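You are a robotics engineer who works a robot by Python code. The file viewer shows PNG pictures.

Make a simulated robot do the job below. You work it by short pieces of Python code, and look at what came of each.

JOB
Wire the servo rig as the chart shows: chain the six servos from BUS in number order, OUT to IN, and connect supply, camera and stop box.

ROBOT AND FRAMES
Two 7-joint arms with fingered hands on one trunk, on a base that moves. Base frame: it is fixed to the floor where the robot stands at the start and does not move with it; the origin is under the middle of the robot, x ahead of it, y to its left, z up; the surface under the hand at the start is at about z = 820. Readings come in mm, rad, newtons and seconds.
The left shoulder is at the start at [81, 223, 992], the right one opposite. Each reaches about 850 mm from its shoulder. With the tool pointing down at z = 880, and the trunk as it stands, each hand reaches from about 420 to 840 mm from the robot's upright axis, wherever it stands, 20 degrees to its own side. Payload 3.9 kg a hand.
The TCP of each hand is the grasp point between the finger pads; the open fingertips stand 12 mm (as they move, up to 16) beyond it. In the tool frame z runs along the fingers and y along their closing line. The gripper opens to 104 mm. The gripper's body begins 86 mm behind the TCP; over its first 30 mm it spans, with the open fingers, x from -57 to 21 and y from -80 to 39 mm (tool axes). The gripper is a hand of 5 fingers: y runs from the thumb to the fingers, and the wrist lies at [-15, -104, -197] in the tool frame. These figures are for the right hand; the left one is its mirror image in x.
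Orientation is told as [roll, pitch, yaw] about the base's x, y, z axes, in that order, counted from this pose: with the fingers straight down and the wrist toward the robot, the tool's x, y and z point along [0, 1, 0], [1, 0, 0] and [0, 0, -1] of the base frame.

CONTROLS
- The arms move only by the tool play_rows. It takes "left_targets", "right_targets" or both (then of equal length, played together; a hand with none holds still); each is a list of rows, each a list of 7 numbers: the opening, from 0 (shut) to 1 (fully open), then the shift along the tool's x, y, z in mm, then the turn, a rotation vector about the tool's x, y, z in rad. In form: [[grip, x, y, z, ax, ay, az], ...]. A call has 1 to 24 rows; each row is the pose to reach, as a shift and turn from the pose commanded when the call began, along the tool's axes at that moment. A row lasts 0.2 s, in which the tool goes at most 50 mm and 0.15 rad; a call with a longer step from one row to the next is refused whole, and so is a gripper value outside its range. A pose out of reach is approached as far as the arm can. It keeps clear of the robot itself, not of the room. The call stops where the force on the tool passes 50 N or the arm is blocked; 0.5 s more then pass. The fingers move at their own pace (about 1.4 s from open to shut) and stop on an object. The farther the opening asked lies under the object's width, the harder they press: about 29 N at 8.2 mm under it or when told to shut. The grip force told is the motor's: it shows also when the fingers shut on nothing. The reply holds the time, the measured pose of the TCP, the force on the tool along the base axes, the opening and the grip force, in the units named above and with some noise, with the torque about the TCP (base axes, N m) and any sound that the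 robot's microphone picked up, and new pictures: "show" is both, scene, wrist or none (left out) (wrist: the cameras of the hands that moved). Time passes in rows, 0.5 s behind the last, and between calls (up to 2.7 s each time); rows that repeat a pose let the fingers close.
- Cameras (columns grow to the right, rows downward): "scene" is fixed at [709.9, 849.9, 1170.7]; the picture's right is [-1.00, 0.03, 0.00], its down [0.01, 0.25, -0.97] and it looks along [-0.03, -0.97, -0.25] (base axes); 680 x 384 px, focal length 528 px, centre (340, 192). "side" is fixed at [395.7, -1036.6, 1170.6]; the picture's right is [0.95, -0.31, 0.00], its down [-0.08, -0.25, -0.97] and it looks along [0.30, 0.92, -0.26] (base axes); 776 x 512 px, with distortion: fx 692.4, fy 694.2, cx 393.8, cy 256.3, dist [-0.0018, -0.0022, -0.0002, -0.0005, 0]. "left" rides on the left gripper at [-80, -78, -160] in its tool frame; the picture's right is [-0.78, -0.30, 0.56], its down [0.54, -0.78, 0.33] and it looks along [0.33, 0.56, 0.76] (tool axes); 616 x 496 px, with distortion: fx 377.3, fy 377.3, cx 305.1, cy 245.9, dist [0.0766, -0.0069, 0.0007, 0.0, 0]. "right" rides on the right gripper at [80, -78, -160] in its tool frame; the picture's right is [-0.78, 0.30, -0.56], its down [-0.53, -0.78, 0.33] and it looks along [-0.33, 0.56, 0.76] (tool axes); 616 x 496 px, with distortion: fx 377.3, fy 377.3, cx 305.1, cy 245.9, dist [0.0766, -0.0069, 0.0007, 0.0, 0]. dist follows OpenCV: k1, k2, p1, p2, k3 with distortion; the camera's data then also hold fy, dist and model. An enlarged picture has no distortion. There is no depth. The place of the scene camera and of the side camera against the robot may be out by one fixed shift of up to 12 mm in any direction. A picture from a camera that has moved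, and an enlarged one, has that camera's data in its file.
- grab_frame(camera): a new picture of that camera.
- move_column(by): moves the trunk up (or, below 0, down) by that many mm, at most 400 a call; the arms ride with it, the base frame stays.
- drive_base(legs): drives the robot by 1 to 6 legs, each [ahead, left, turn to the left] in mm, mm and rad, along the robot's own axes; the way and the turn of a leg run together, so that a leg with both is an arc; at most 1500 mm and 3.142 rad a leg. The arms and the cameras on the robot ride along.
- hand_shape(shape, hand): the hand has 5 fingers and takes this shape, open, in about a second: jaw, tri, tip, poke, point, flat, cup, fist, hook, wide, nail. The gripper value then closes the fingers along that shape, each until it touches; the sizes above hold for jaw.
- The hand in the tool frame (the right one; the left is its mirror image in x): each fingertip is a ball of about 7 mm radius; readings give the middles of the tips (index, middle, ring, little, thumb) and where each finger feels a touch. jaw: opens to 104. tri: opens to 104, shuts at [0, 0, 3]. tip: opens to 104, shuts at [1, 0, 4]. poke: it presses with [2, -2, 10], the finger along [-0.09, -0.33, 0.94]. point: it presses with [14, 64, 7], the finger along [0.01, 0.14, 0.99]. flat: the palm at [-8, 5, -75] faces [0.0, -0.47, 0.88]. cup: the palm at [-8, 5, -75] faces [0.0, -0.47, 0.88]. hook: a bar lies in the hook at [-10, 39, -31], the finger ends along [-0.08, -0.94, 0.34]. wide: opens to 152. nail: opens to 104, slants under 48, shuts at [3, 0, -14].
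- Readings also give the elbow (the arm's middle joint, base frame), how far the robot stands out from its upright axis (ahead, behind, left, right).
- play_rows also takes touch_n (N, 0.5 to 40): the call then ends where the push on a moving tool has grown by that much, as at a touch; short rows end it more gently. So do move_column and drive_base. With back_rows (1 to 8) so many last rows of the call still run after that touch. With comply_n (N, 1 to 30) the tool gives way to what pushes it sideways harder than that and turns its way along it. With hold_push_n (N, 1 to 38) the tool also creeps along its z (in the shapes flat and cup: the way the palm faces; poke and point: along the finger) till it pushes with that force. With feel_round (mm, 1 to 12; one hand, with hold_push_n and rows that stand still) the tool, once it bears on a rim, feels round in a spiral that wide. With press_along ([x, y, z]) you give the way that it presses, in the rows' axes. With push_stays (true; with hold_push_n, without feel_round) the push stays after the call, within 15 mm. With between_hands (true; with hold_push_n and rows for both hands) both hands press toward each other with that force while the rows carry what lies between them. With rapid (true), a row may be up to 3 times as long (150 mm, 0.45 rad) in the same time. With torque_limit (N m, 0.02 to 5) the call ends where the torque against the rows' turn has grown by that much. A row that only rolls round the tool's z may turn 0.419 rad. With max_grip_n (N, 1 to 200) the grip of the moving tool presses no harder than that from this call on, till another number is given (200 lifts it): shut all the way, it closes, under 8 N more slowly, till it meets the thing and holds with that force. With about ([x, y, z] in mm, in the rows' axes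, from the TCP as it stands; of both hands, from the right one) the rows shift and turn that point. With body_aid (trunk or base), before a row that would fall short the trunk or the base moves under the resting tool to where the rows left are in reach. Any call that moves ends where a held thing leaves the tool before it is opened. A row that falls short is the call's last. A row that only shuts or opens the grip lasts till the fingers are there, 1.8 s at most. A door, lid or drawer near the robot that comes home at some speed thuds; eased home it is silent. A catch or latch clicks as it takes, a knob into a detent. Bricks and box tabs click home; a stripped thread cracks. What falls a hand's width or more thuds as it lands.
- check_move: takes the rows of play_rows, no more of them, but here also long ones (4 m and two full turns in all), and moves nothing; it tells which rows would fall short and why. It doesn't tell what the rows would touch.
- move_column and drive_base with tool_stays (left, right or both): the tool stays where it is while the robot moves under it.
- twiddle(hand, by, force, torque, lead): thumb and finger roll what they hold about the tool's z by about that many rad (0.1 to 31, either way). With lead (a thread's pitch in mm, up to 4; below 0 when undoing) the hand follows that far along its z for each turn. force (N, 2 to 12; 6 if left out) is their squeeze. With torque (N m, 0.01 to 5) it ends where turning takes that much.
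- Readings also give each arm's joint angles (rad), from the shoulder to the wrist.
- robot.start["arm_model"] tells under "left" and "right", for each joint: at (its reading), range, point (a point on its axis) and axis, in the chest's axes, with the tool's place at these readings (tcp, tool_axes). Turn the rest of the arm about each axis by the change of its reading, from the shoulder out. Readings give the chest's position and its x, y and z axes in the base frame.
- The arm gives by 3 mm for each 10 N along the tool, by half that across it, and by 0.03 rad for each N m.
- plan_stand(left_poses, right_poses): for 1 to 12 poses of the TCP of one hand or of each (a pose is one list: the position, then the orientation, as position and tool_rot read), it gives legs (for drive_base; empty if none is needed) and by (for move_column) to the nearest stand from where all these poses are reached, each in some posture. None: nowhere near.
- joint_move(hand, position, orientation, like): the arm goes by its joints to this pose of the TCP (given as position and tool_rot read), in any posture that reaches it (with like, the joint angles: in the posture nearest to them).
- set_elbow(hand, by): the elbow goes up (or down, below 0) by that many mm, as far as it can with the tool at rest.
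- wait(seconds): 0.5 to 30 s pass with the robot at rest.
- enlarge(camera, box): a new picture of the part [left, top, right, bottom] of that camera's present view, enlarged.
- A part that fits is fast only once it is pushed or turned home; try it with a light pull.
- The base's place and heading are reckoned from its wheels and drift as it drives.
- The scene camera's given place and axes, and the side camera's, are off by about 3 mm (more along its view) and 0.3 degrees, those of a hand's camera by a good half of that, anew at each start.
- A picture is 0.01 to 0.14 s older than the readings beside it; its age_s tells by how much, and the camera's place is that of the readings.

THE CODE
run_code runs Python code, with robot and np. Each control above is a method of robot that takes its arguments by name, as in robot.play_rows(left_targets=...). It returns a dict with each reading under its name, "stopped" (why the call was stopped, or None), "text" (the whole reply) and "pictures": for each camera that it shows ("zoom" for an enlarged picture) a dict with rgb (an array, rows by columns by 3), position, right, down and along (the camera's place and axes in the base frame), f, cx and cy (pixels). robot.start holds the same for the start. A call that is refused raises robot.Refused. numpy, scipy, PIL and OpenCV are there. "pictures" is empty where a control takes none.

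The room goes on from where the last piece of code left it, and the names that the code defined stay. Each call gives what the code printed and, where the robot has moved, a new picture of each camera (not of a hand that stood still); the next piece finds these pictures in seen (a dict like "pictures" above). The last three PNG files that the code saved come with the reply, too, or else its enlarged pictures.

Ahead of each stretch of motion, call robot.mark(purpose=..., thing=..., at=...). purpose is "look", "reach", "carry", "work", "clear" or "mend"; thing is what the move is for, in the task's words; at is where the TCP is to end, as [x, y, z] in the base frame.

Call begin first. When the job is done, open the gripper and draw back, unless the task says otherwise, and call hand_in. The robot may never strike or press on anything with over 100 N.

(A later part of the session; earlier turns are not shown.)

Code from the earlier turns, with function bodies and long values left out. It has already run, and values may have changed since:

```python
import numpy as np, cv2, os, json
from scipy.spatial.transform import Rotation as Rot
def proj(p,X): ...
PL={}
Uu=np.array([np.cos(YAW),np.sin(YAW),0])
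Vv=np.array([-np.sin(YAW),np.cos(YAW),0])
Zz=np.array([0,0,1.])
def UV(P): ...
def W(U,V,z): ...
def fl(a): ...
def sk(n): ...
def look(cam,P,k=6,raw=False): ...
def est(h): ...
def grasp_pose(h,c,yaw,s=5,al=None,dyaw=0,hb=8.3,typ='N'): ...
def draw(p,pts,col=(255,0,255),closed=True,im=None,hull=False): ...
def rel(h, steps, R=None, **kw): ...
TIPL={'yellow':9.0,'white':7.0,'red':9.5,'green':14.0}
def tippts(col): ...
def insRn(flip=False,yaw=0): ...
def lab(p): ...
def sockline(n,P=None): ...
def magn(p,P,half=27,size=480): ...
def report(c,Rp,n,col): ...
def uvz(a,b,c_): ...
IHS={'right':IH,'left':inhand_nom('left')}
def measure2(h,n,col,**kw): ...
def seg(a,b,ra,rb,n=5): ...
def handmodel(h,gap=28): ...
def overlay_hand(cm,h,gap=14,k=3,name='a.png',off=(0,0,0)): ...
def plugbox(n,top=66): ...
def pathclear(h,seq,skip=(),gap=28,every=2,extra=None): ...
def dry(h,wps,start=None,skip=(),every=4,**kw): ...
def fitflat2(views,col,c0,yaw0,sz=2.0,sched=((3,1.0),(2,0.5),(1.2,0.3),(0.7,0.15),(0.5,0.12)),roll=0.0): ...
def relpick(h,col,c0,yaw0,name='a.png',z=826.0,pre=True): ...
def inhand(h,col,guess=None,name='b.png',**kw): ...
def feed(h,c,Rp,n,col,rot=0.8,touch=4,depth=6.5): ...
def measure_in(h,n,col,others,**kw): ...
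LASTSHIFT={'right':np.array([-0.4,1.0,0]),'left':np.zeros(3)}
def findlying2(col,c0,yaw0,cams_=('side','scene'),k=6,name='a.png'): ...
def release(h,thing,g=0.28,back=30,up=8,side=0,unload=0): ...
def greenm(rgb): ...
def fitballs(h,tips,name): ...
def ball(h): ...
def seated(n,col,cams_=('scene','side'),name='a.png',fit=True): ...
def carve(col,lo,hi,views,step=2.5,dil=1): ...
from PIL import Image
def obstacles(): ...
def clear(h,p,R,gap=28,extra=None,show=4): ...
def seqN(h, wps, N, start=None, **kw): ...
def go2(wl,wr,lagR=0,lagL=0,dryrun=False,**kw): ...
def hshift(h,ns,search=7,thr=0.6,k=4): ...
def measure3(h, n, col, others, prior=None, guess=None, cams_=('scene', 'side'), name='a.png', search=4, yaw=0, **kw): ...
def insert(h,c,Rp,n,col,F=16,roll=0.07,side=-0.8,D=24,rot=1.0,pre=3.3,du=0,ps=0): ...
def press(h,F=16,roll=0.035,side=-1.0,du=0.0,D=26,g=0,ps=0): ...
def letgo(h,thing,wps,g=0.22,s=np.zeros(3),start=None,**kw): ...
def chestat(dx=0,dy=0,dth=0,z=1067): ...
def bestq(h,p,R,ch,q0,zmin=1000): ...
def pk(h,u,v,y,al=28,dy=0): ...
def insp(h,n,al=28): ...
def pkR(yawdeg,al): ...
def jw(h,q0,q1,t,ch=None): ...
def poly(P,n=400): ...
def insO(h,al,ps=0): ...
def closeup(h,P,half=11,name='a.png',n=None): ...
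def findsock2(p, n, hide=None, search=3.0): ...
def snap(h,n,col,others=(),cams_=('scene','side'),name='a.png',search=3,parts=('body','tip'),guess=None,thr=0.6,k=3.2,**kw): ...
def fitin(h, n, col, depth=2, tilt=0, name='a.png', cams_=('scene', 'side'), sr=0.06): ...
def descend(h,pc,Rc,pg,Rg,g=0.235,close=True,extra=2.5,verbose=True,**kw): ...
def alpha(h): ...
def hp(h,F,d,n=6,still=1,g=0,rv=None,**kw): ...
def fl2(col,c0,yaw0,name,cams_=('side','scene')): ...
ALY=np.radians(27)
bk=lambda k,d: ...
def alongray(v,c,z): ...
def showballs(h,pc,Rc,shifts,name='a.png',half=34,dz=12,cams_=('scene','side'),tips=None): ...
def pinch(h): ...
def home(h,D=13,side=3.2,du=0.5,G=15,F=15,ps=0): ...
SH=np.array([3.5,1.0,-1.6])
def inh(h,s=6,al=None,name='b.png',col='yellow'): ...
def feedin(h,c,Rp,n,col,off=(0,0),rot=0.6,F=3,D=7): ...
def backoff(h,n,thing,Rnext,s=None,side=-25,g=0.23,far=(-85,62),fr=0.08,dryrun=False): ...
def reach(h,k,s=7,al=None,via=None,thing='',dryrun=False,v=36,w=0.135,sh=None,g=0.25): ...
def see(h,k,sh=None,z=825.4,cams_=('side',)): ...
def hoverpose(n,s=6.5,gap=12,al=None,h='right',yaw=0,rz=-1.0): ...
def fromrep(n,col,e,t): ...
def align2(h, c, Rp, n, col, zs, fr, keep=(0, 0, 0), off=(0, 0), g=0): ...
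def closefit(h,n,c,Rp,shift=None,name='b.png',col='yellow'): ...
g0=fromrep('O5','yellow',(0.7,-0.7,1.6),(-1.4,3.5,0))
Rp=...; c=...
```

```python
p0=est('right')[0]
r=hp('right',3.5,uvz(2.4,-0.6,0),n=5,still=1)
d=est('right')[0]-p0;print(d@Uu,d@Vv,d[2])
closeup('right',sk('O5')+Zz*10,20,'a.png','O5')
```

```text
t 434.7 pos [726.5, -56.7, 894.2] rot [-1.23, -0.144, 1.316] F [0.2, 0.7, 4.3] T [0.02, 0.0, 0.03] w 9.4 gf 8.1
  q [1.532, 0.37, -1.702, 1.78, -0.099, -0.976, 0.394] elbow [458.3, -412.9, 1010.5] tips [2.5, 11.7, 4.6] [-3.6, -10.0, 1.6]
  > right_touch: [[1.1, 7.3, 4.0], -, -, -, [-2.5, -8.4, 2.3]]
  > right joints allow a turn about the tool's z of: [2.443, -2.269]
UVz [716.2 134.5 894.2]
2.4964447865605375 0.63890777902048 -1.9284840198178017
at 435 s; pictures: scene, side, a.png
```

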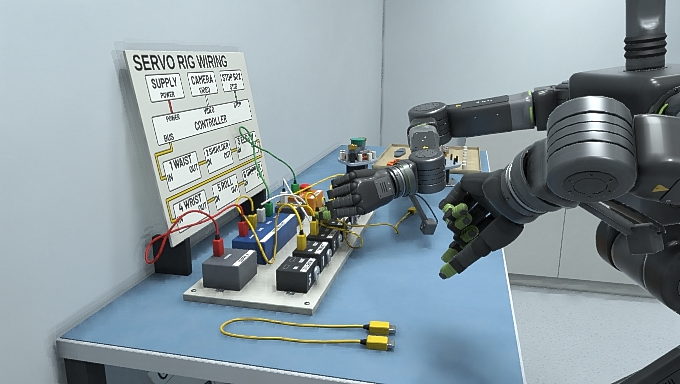

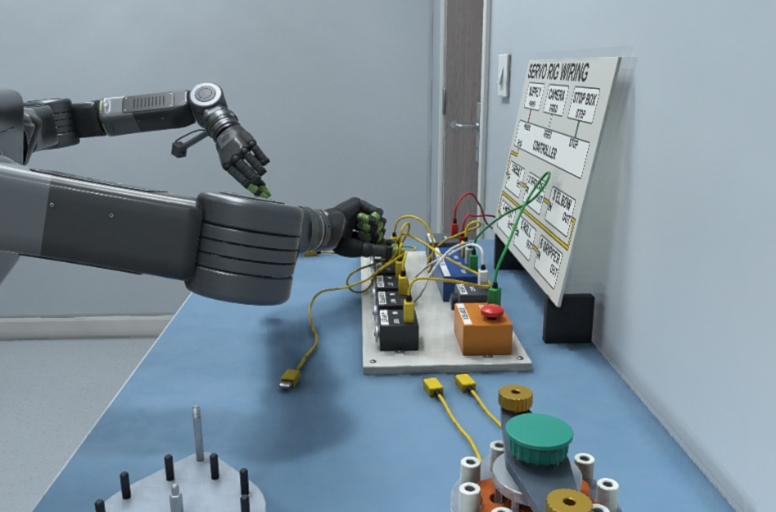

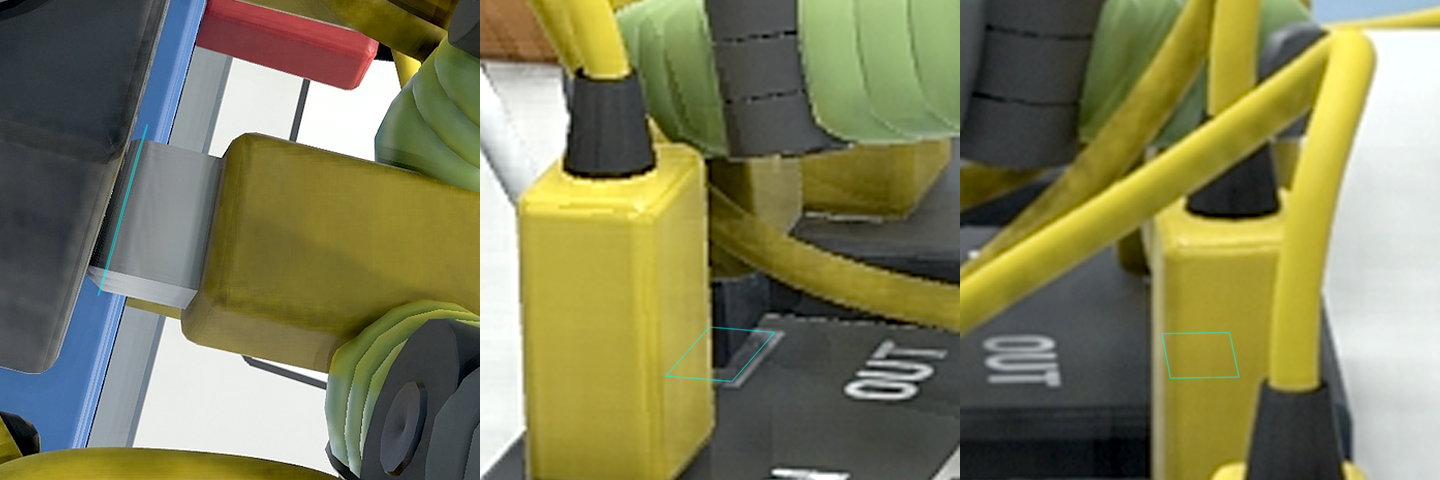

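```python
r=rel('right',[(0,uvz(-0.3,0.2,3)),(0,uvz(-0.7,1.2,5.2)),(0,uvz(-0.8,1.8,5.6))])
g0=fromrep('O5','yellow',(0.5,0,1.5),(-1.4,3.5,-1))
c,Rp,ih,va=snap('right','O5','yellow',[],thr=0.55,cams_=('scene',),guess=g0,sp=0.9,sr=0.05,sched=((2,0.5),(1.2,0.3),(0.7,0.15),(0.5,0.12)))
closefit('right','O5',c,Rp)
```

```text
t 435.5 pos [725.5, -56.1, 899.0] rot [-1.23, -0.144, 1.315] F [-0.5, -0.8, -0.1] T [0.03, 0.0, -0.04] w 9.4 gf 8.0
  q [1.539, 0.368, -1.696, 1.782, -0.084, -0.979, 0.386] elbow [462.1, -415.7, 1014.5] tips [2.5, 11.7, 4.6] [-0.8, -11.7, 1.8]
  > right_touch: [[1.4, 7.1, 3.8], -, -, -, [-0.9, -8.4, 3.1]]
  > right joints allow a turn about the tool's z of: [2.443, -2.269]
anchor {'O5': (0.56, [-0.9, 3.0, -0.8])} shift [-0.56  5.89 -3.52] fit (0.08, [122, 40])
tip - socket (u,v,z) [2.02 4.13 2.18] tilt about (u,v,z) deg [-0.74  0.28 -2.37]
in hand [ 5.39 -1.02 10.43] [ 6.89 20.36 -6.45] pinch s,n 5.9 3.1
at 435 s; pictures: scene, right, side, a.png, b.png
```

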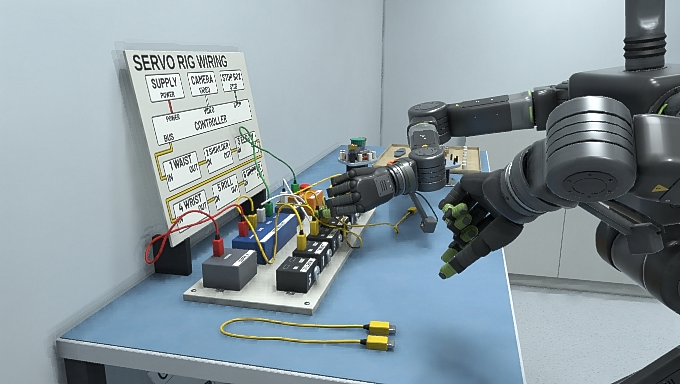

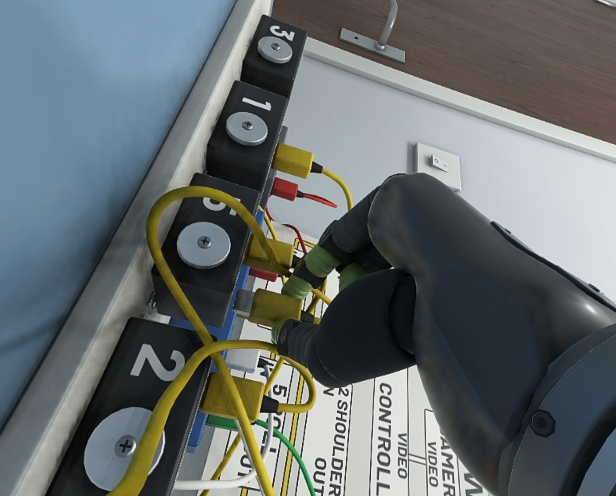

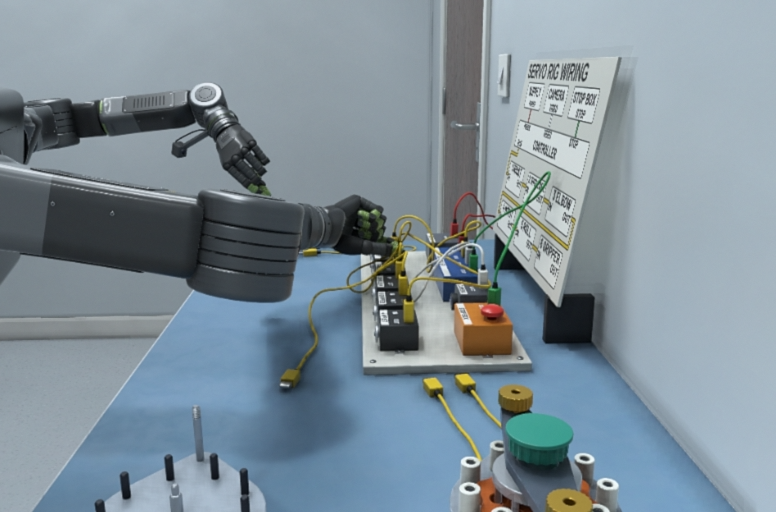

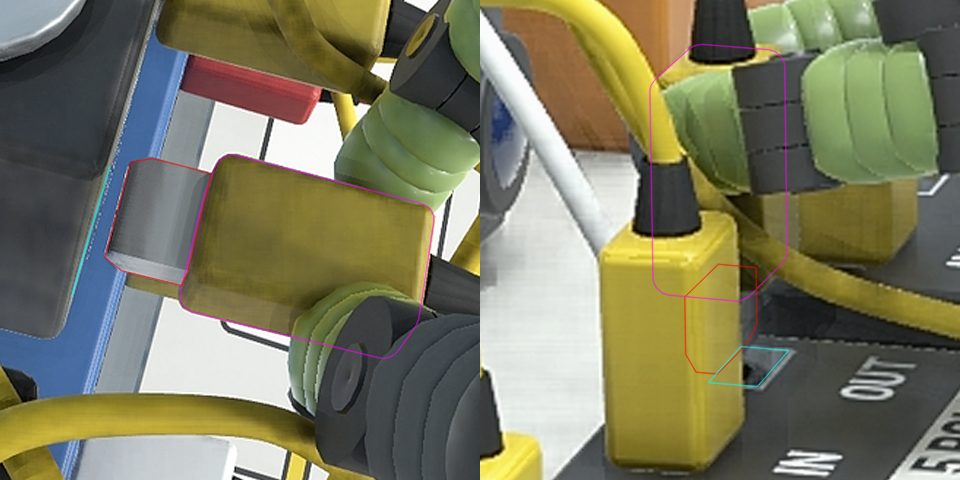

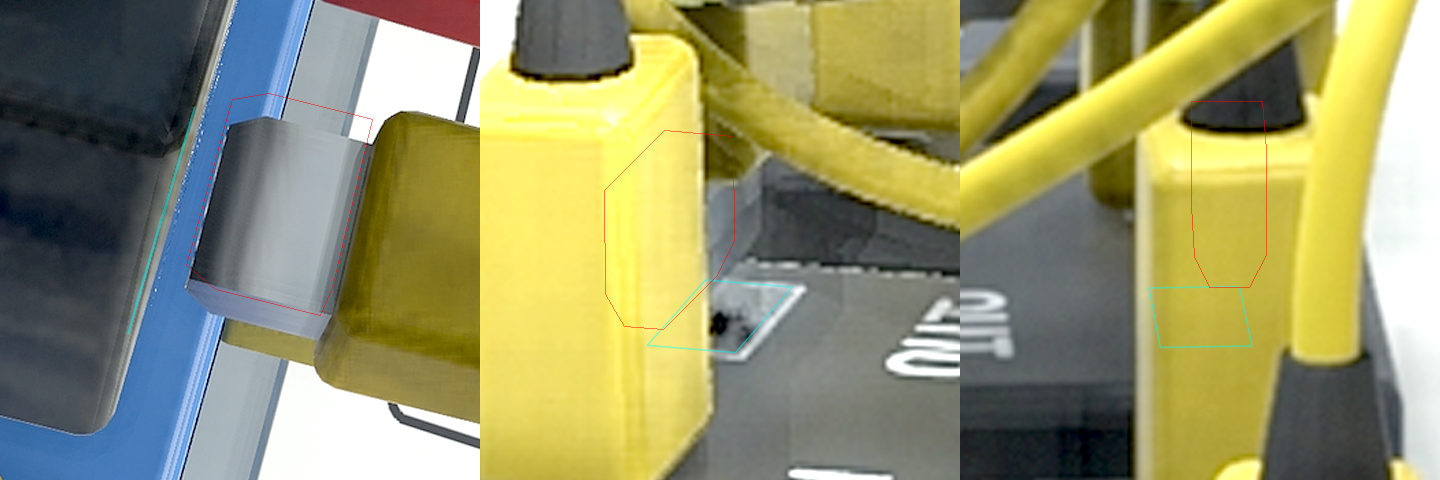

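```python
LASTSHIFT['right']=np.array([0.34,2.85,-2.68])
O=obstacles();print(O['servo5'],O['servo2'],UV(sk('O5')),UV(sk('I5')))
def boxlines(b):
    u0,u1,v0,v1,z0,z1=b;P=lambda u,v,z:W(u,v,z)
    return [np.array([P(u0,v0,z1),P(u1,v0,z1),P(u1,v1,z1),P(u0,v1,z1),P(u0,v0,z1)])]+[np.array([P(u,v,z0),P(u,v,z1)]) for u in(u0,u1) for v in(v0,v1)]
ims=[]
for cm,P,hf in(('right',W(700,140,855),50),('scene',W(700,150,855),40),('side',W(700,140,855),40)):
    q=look(cm,P,2.2 if cm=='right' else 6)
    if cm=='right': q['position']=q['position']+LASTSHIFT['right'];qh=q
    m=magn(q,P,hf);im=m['rgb'].astype(float);im=(np.clip(im/200,0,1)**0.6*255).astype(np.uint8)
    ims.append(im);globals()['m_'+cm]=m
Image.fromarray(np.hstack(ims)).save('a.png')
```

```text
([np.float64(675.9058007705805), np.float64(123.5242861329001), 817], [np.float64(727.9058007705805), np.float64(179.5242861329001), 864]) ([np.float64(675.9058007705805), np.float64(47.5242861329001), 817], [np.float64(727.9058007705805), np.float64(103.5242861329001), 864]) [719.  136.7 864. ] [718.9 166.7 864. ]
at 435 s; pictures: a.png
```

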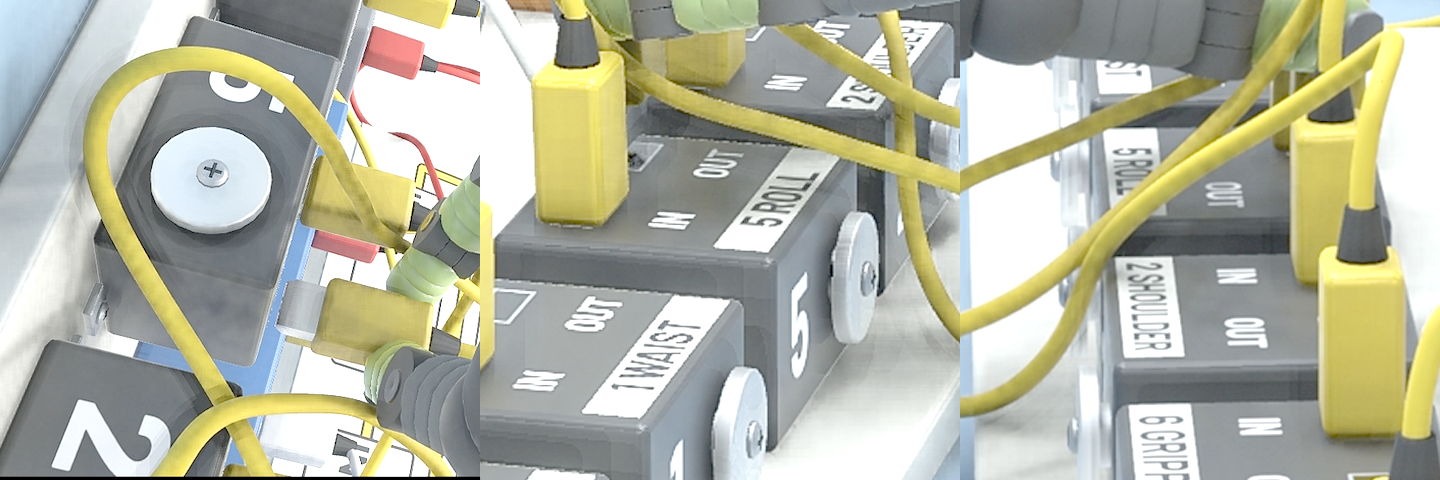

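```python
def servolines(n,u0=-42,u1=10,hw=28):
    o=(sk('I'+n)+sk('O'+n))/2;P=lambda u,v,z:o+uvz(u,v,z)
    return [np.array([P(u0,-hw,0),P(u1,-hw,0),P(u1,hw,0),P(u0,hw,0),P(u0,-hw,0)])]+[np.array([P(u,v,-34),P(u,v,0)]) for u in(u0,u1) for v in(-hw,hw)]
def drawl(m,L,im,colr=(255,0,255)):
    o=im.copy()
    for l in L: cv2.polylines(o,[(proj(m,l).reshape(-1,2)*8).astype(np.int32)],False,colr,1,cv2.LINE_AA,3)
    return cv2.addWeighted(o,0.6,im,0.4,0)
ims=[]
for cm,P,hf in(('right',W(705,128,858),22),('scene',W(705,150,860),32),('side',W(705,140,860),30)):
    q=look(cm,P,3.5 if cm=='right' else 6)
    if cm=='right': q['position']=q['position']+LASTSHIFT['right']
    m=magn(q,P,hf);im=m['rgb'].astype(float);im=(np.clip(im/230,0,1)**0.75*255).astype(np.uint8)
    ims.append(drawl(m,servolines('5'),im))
Image.fromarray(np.hstack(ims)).save('a.png')
```

```text
at 435 s; pictures: a.png
```

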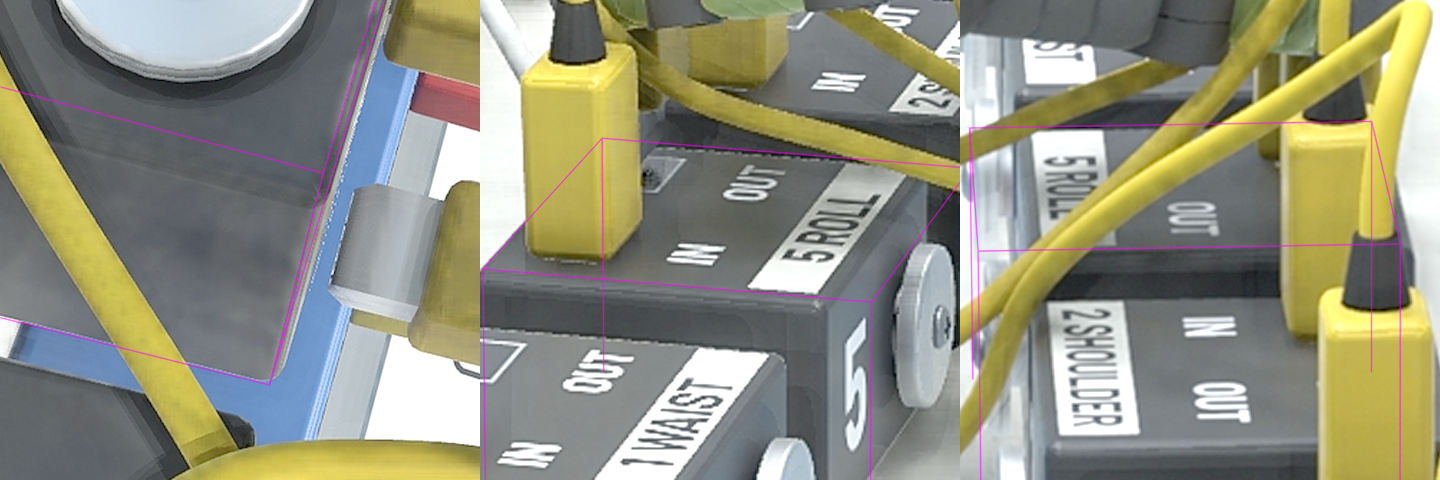

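```python
def servopts(n,u0=-36,u1=12,hw=28,r=2.0):
    o=(sk('I'+n)+sk('O'+n))/2;X=[]
    dirs=np.array([[np.cos(a)*np.cos(b),np.sin(a)*np.cos(b),np.sin(b)] for a in np.linspace(0,2*np.pi,24,endpoint=False) for b in np.linspace(-np.pi/2,np.pi/2,9)])
    for u in(u0+r,u1-r):
        for v in(-hw+r,hw-r):
            for z in(-34+r,-r): X.append(o+uvz(u,v,z)+dirs*r)
    return np.vstack(X)
def drawh(m,X,im,colr=(255,0,255)):
    o=im.copy();uv=proj(m,X).reshape(-1,2);hl=cv2.convexHull(uv.astype(np.float32))[:,0]
    cv2.polylines(o,[(hl*8).astype(np.int32)],True,colr,1,cv2.LINE_AA,3);return cv2.addWeighted(o,0.6,im,0.4,0)
ims=[]
for cm,P,hf in(('right',W(705,150,850),45),('scene',W(705,150,860),36),('side',W(705,140,860),33)):
    q=look(cm,P,2.2 if cm=='right' else 6)
    if cm=='right': q['position']=q['position']+LASTSHIFT['right']
    m=magn(q,P,hf);im=m['rgb'].astype(float);im=(np.clip(im/230,0,1)**0.75*255).astype(np.uint8)
    ims.append(drawh(m,servopts('5'),drawl(m,servolines('5',-35.4,11.4,27.4),im,(0,255,255))))
Image.fromarray(np.hstack(ims)).save('a.png')
q=look('right',W(720,128,860),5);q['position']=q['position']+LASTSHIFT['right'];m=magn(q,W(720,130,862),14);im=(np.clip(m['rgb']/230,0,1)**0.75*255).astype(np.uint8)
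Image.fromarray(drawh(m,servopts('5'),im)).save('b.png')
```

```text
at 435 s; pictures: a.png, b.png
```

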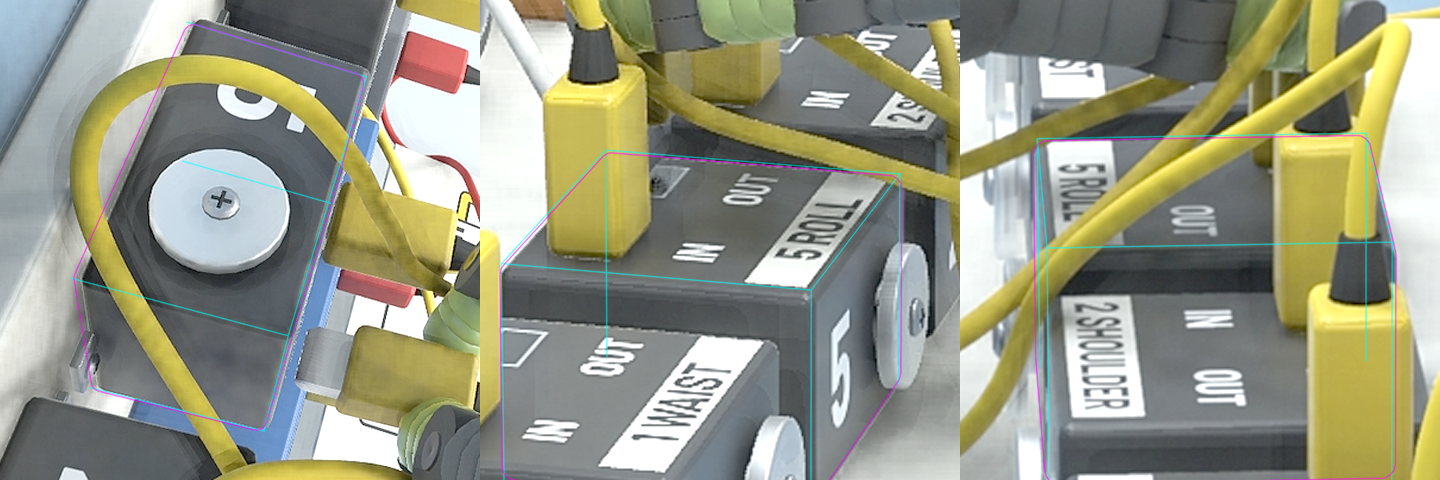

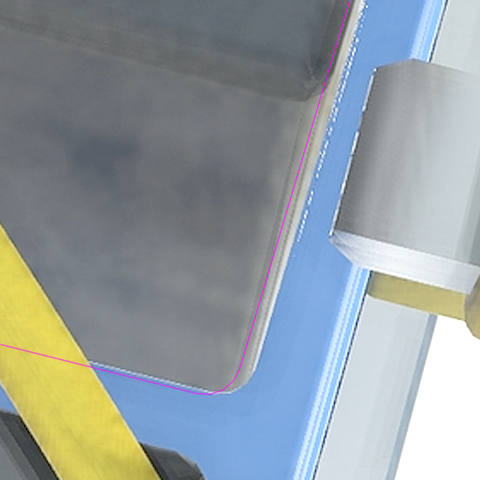

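```python
def snap2(h,n,shift,guess,cams_=('scene',),col='yellow',sp=0.9,sr=0.05):
    old=LASTSHIFT[h];LASTSHIFT[h]=np.array(shift,float)
    out=snap(h,n,col,[],thr=2,cams_=cams_,guess=guess,sp=sp,sr=sr,sched=((2,0.5),(1.2,0.3),(0.7,0.15),(0.5,0.12)))
    closefit(h,n,out[0],out[1],shift=np.array(shift,float));LASTSHIFT[h]=old;return out
c,Rp,ih,va=snap2('right','O5',(0.34,2.65,-3.5),fromrep('O5','yellow',(1.3,0.5,2.1),(-1,1,-2)))
```

```text
code170:17: RuntimeWarning: Mean of empty slice.
  if w.mean()<0.4: return -1
numpy/_core/_methods.py:144: RuntimeWarning: invalid value encountered in scalar divide
  ret = ret.dtype.type(ret / rcount)
anchor {'O5': (0.0, [-0.2, 2.3, -4.0])} shift [ 0.34  2.65 -3.5 ] fit (0.09, [122, 29])
tip - socket (u,v,z) [4.72 1.66 2.17] tilt about (u,v,z) deg [ 1.58 -4.77 -1.04]
in hand [ 5.77 -1.46  9.55] [ 4.24 15.43 -5.28] pinch s,n 6.2 1.6
at 435 s; pictures: a.png, b.png
```

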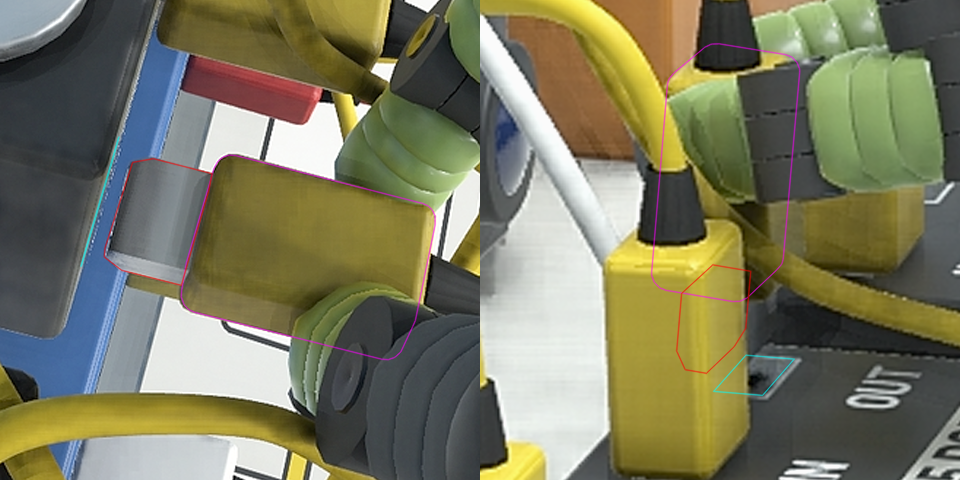

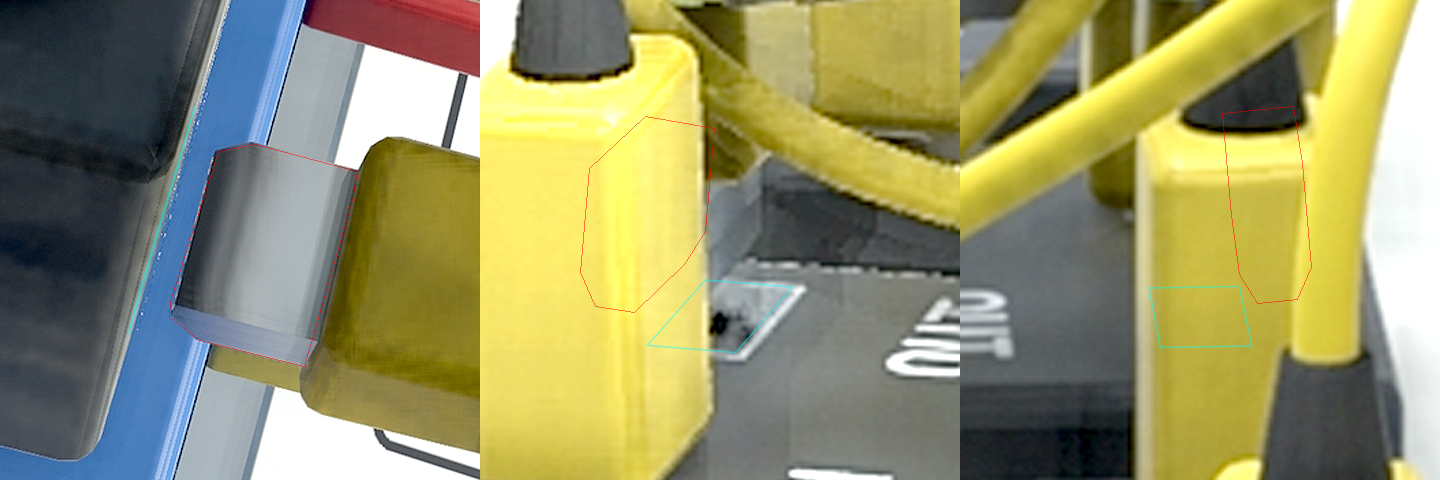

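```python
p0=est('right')[0]
r=rel('right',[(0,uvz(-0.7,0,-0.6)),(0,uvz(-1.4,0,-1.4))])
d=est('right')[0]-p0;print(d@Uu,d@Vv,d[2])
def eye(h,n,sv,cands,shift=None,name='b.png'):
    # close views with the servo outline and candidate tips drawn in
    ims=[];shift=LASTSHIFT[h] if shift is None else shift
    for cm in(h,'scene','side'):
        q=look(cm,sk(n)+Zz*5-(shift if cm==h else 0),5 if cm==h else 6)
        if cm==h: q['position']=q['position']+shift
        m=magn(q,sk(n)+Zz*4,17 if cm==h else 12);im=m['rgb'].astype(float);lo,hi=np.percentile(im,1),np.percentile(im,85);im=(np.clip((im-lo)/(hi-lo),0,1)**0.7*255).astype(np.uint8)
        im=drawh(m,servopts(sv),im)
        im=cv2.addWeighted(draw(m,sockline(n),(0,255,255),im=im.copy()),0.5,im,0.5,0)
        for (e,t),colr in zip(cands,((255,0,0),(0,255,0))):
            c_,R_=fromrep(n,'yellow',e,t);im=drawh(m,c_+tippts('yellow')@R_.T,im,colr)
        ims.append(im)
    Image.fromarray(np.hstack(ims)).save(name)
eye('right','O5','5',[((0,0,1.2),(-1,1,-2))],shift=np.array([0.34,2.65,-3.2]))
```

```text
t 436.3 pos [726.1, -55.3, 897.4] rot [-1.229, -0.146, 1.315] F [0.4, -0.7, -0.1] T [0.03, -0.01, -0.01] w 9.4 gf 8.2
  q [1.536, 0.365, -1.696, 1.78, -0.089, -0.981, 0.387] elbow [460.0, -417.1, 1012.2] tips [2.5, 11.7, 4.6] [-0.8, -11.7, 1.8]
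  > right_touch: [[0.7, 7.0, 3.7], -, -, -, [-1.1, -8.9, 2.2]]
  > right joints allow a turn about the tool's z of: [2.443, -2.269]
-0.15539323528011856 0.6618223236727591 -1.6408307816174101
at 436 s; pictures: scene, side, b.png
```

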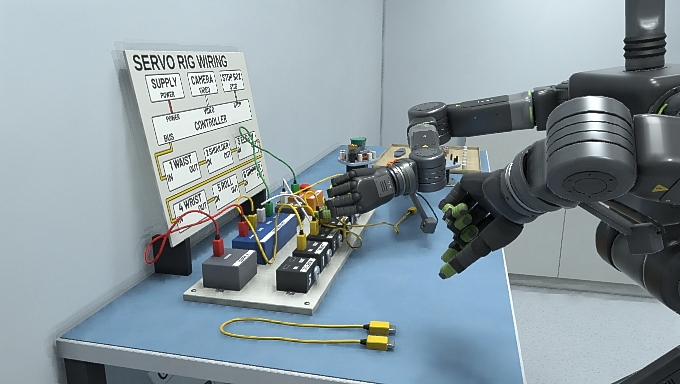

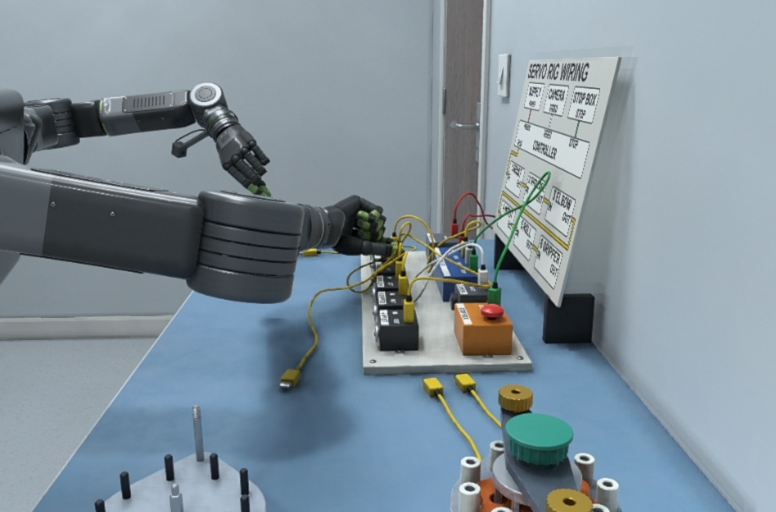

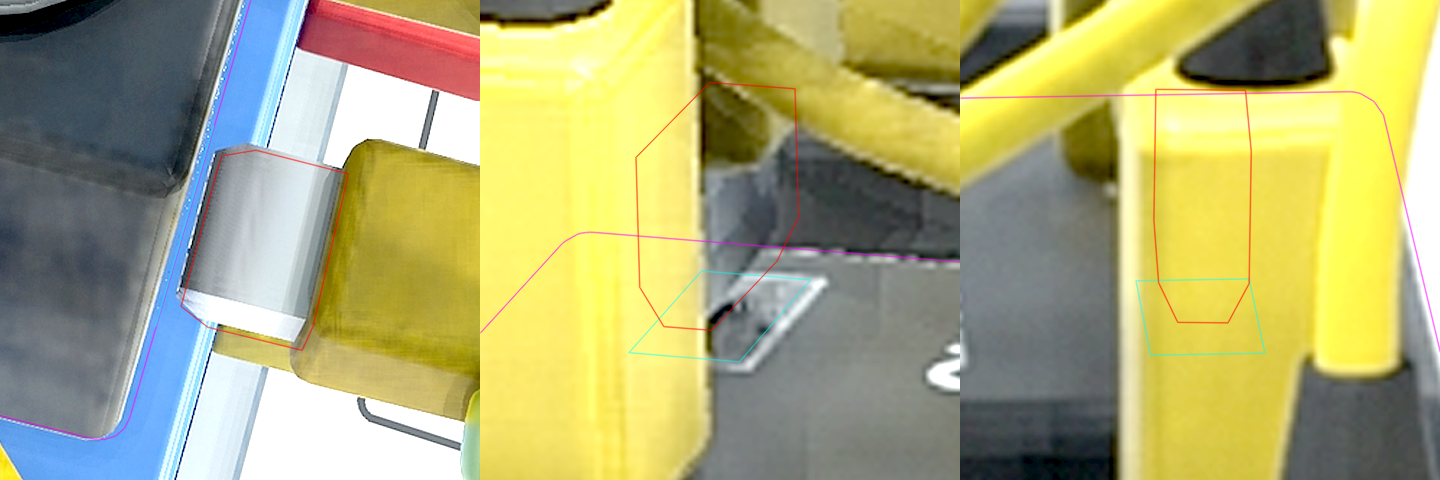

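```python
c,Rp=fromrep('O5','yellow',(0.6,0.8,1.5),(0,0,0))
dep=feedin('right',c,Rp,'O5','yellow',rot=0)
eye('right','O5','5',[((0,0,-2.2),(-1,1,-2))],shift=np.array([0.34,2.65,-3.0]))
```

```text
STOPPED: stopped in row 8 (right hand): the force on the tool changed by as much as was asked; the commanded pose now lies on the row's line, as far along as the tool got
t 438.3 pos [723.2, -56.8, 895.2] rot [-1.229, -0.146, 1.315] F [0.3, 0.7, 3.0] T [0.0, 0.0, 0.01] w 9.5 gf 7.9
  q [1.527, 0.37, -1.695, 1.785, -0.098, -0.984, 0.387] elbow [457.8, -417.5, 1009.1] tips [2.5, 11.7, 4.6] [-1.8, -10.4, 2.1]
  > right_touch: [[1.5, 7.0, 4.6], -, -, -, [-1.9, -7.3, 2.6]]
  > right joints allow a turn about the tool's z of: [2.443, -2.269]
  > stopped in row 8 (right hand): the force on the tool changed by as much as was asked; the commanded pose now lies on the row's line, as far along as the tool got
moved uvz [-2.2 -1.3 -2.7] depth about 1.2
at 438 s; pictures: scene, side, b.png
```

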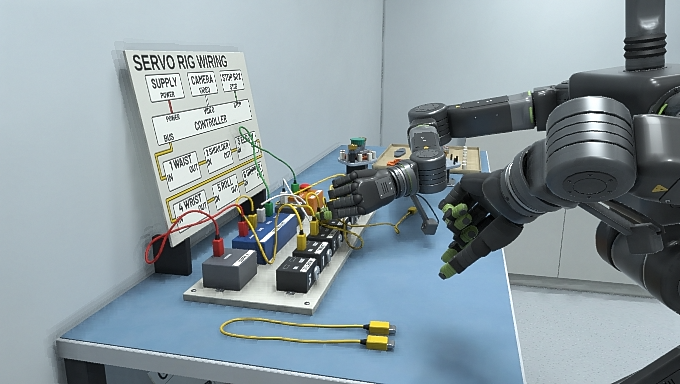

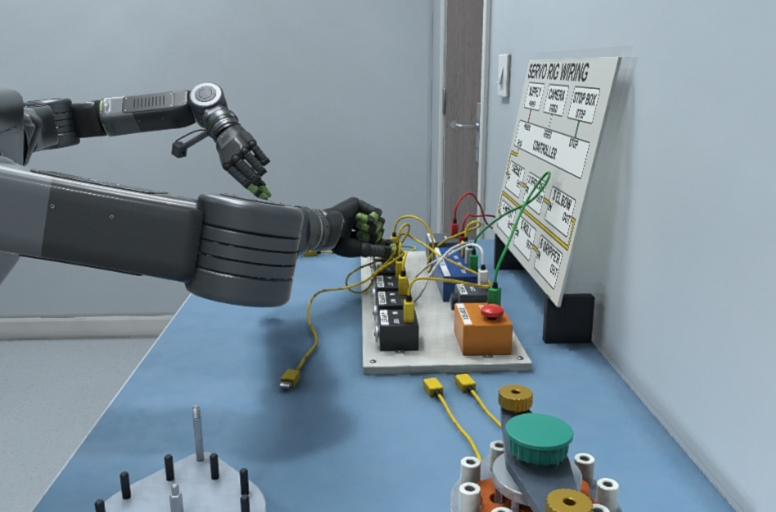

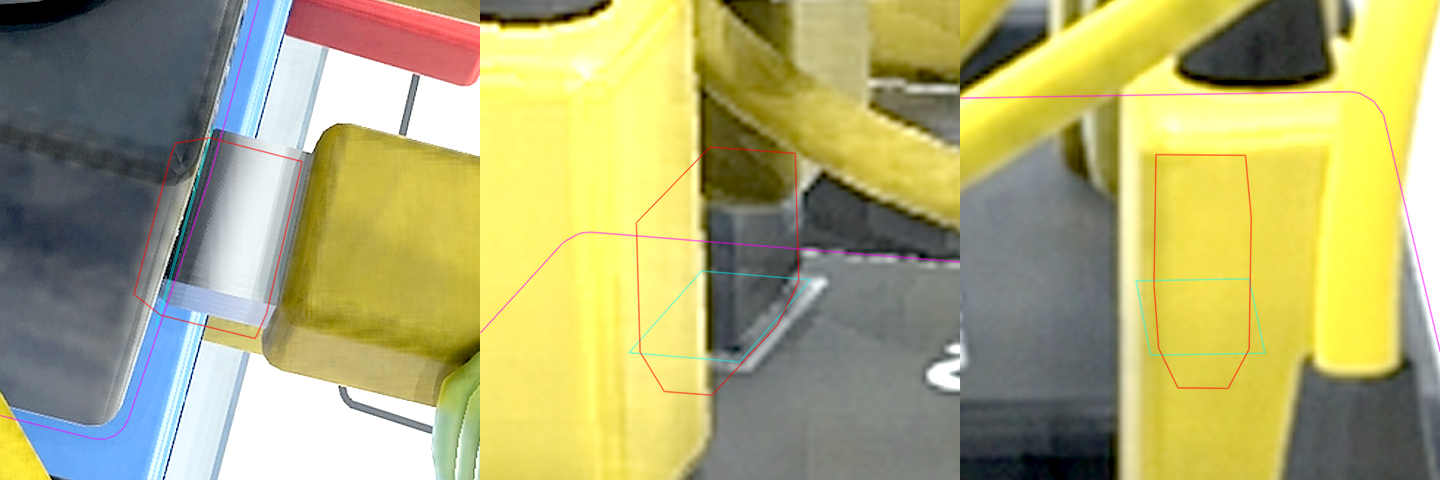

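```python
r=home('right',D=17,side=3.0,du=1.6,G=13,F=13)
closeup('right',sk('O5')+Zz*13,22,'b.png','O5')
```

```text
t 441.2 pos [723.2, -57.8, 884.0] rot [-1.235, -0.149, 1.319] F [-1.3, 3.7, 10.6] T [0.07, -0.03, 0.01] w 7.8 gf 13.2
  q [1.494, 0.375, -1.696, 1.775, -0.147, -0.969, 0.401] elbow [461.7, -419.7, 995.9] tips [0.9, 13.2, 4.4] [-4.3, -8.8, 2.2]
  > right_touch: [[-0.1, 9.2, 4.0], -, -, -, [-4.2, -7.3, 1.5]]
  > right joints allow a turn about the tool's z of: [2.443, -2.269]
  > heard: snap
moved uvz [  0.3  -1.  -11.2]
at 441 s; pictures: scene, right, side, b.png
```

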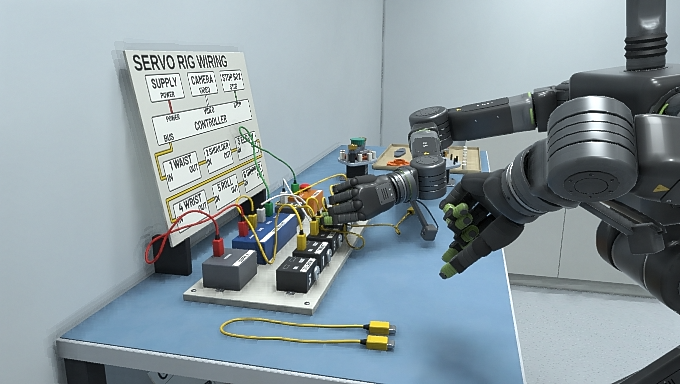

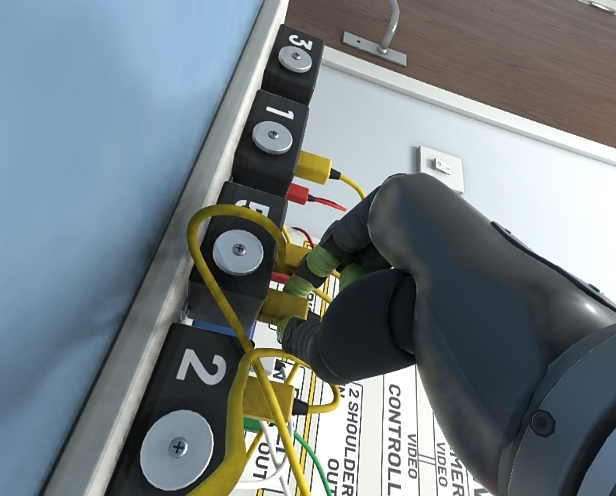

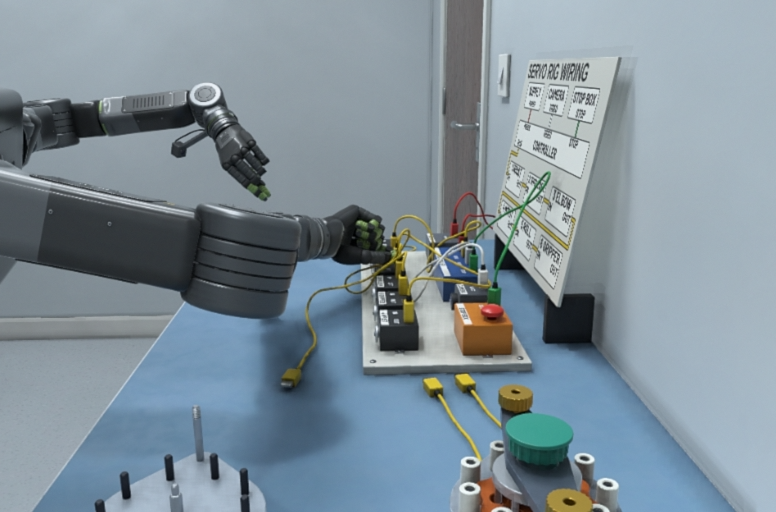

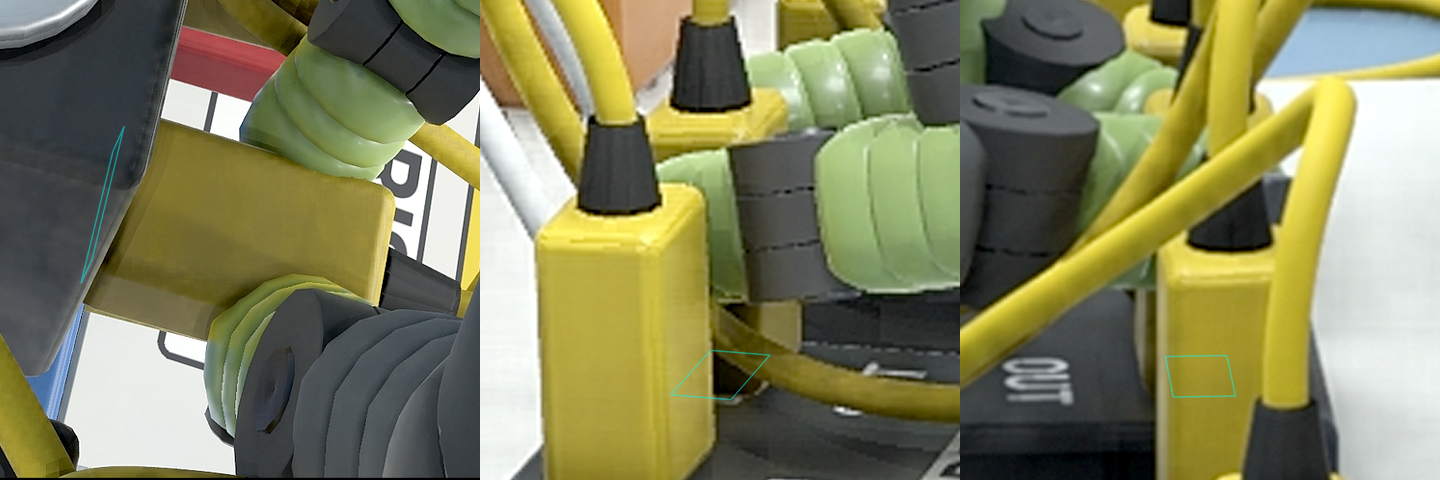

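```python
pg,Rg=grasp_pose('right',PL['C1'][:3]-SH,PL['C1'][3],s=6,al=ALY)
r=backoff('right','O5','yellow plug in servo 5 OUT',Rg,s=uvz(0,-0.5,8),side=-20,g=0.195,far=(-90,66))
seated('O5','yellow',fit=False)
PL['C1']=findlying2('yellow',PL['C1'][:3]+[1,2,0],PL['C1'][3],name='b.png')
a=look('scene',W(660,80,860),3.5);Image.fromarray(a['rgb']).save('c.png')
```

```text
t 443.5 pos [630.0, -55.6, 952.2] rot [-1.119, -0.051, 1.392] F [-0.5, -0.2, -0.4] T [0.02, 0.01, 0.0] w 23.8 gf 0.1
  q [1.698, 0.433, -1.63, 2.128, 0.281, -1.168, 0.239] elbow [461.8, -437.3, 1067.1] tips [0.2, 19.4, 4.3] [0.7, -21.8, 3.5]
  > right joints allow a turn about the tool's z of: [2.443, -2.618]
plug [ 518.76 -305.89  823.83] UV [ 580.5 -160.2  823.8] yaw -116.3 rel rig -101.2 (0.09, [127, 75])
at 443 s; pictures: scene, right, side, a.png, b.png, c.png
```

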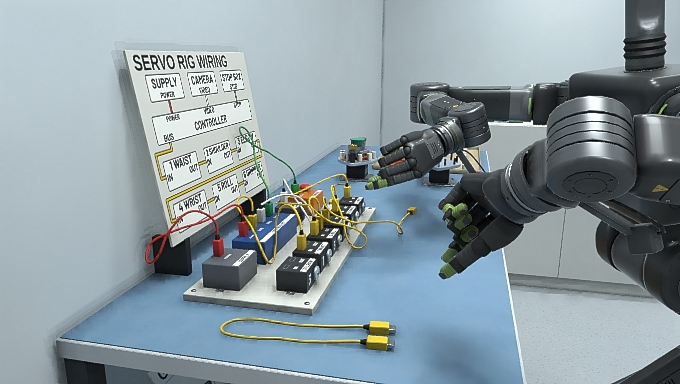

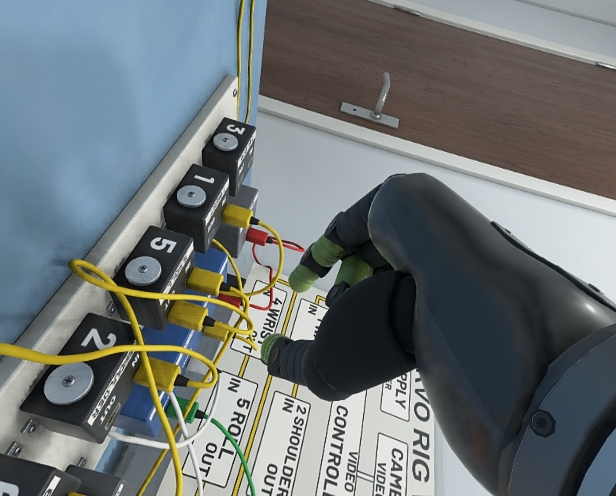

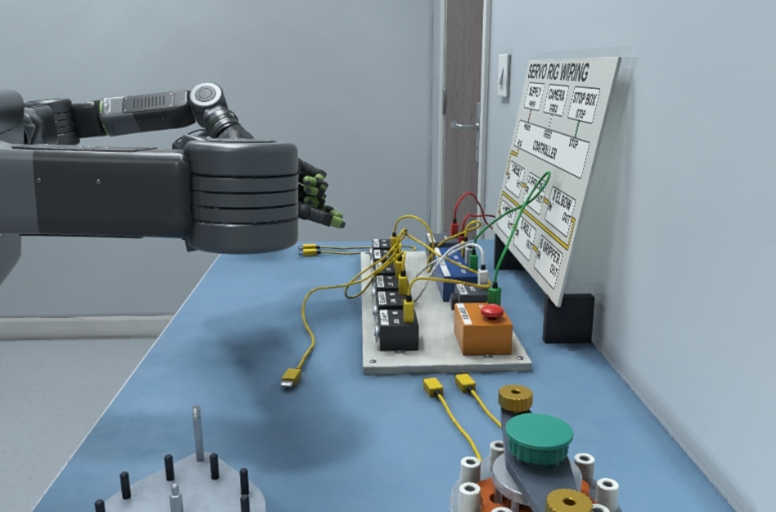

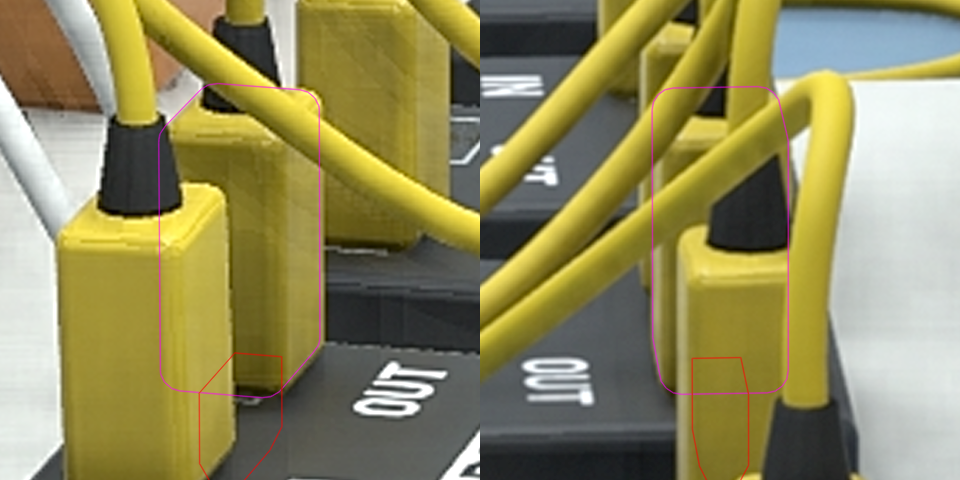

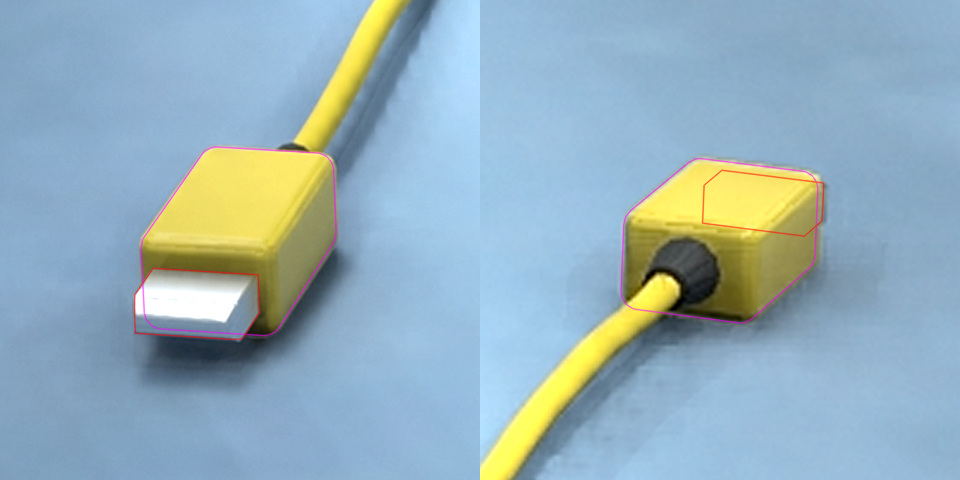

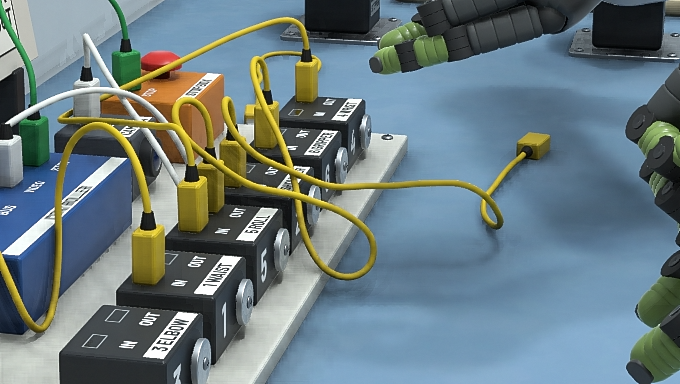

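```python
ALY=np.radians(32)
reach('right','C1',s=6,via=[(W(600,-30,955),0.55)],dryrun=True)
```

```text
19 rows; every row is in reach
0 [628. -60. 953.] [ 1.72  0.46 -1.63  2.13  0.34 -1.13  0.21] m 0.38 el [ 455. -442. 1070.] err 0.0 0.0
3 [ 610. -100.  953.] [ 1.92  0.61 -1.67  2.1   0.99 -0.88 -0.17] m 0.41 el [ 426. -487. 1126.] err 0.0 0.0
6 [ 590. -145.  954.] [ 2.03  0.67 -1.69  1.93  1.73 -0.96 -0.81] m 0.59 el [ 408. -503. 1152.] err 0.0 0.0
9 [ 568. -192.  947.] [ 2.01  0.65 -1.67  1.71  2.09 -1.31 -1.17] m 0.69 el [ 415. -495. 1147.] err 0.0 0.0
12 [ 546. -241.  925.] [ 1.95  0.58 -1.73  1.53  2.23 -1.65 -1.38] m 0.35 el [ 429. -478. 1134.] err 0.0 0.0
15 [ 522. -292.  897.] [ 1.87  0.52 -1.82  1.39  2.27 -1.95 -1.54] m 0.06 el [ 444. -459. 1111.] err 0.0 0.0
18 [ 520. -298.  832.] [ 1.75  0.45 -1.89  1.31  2.2  -1.94 -1.63] m 0.07 el [ 455. -441. 1074.] err 0.0 0.0
clear [('table', 17.6, 18, [-28, 24, -32]), ('plugO4', 34.8, 18, [-29, -90, -139]), ('plate', 35.6, 18, [0, -38, -32]), ('servo4', 35.9, 18, [-29, -52, -115]), ('servo6', 54.7, 18, [-29, -52, -115]), ('plugI6', 61.6, 18, [-15, -104, -197])]
at 443 s; pictures: scene, side
```

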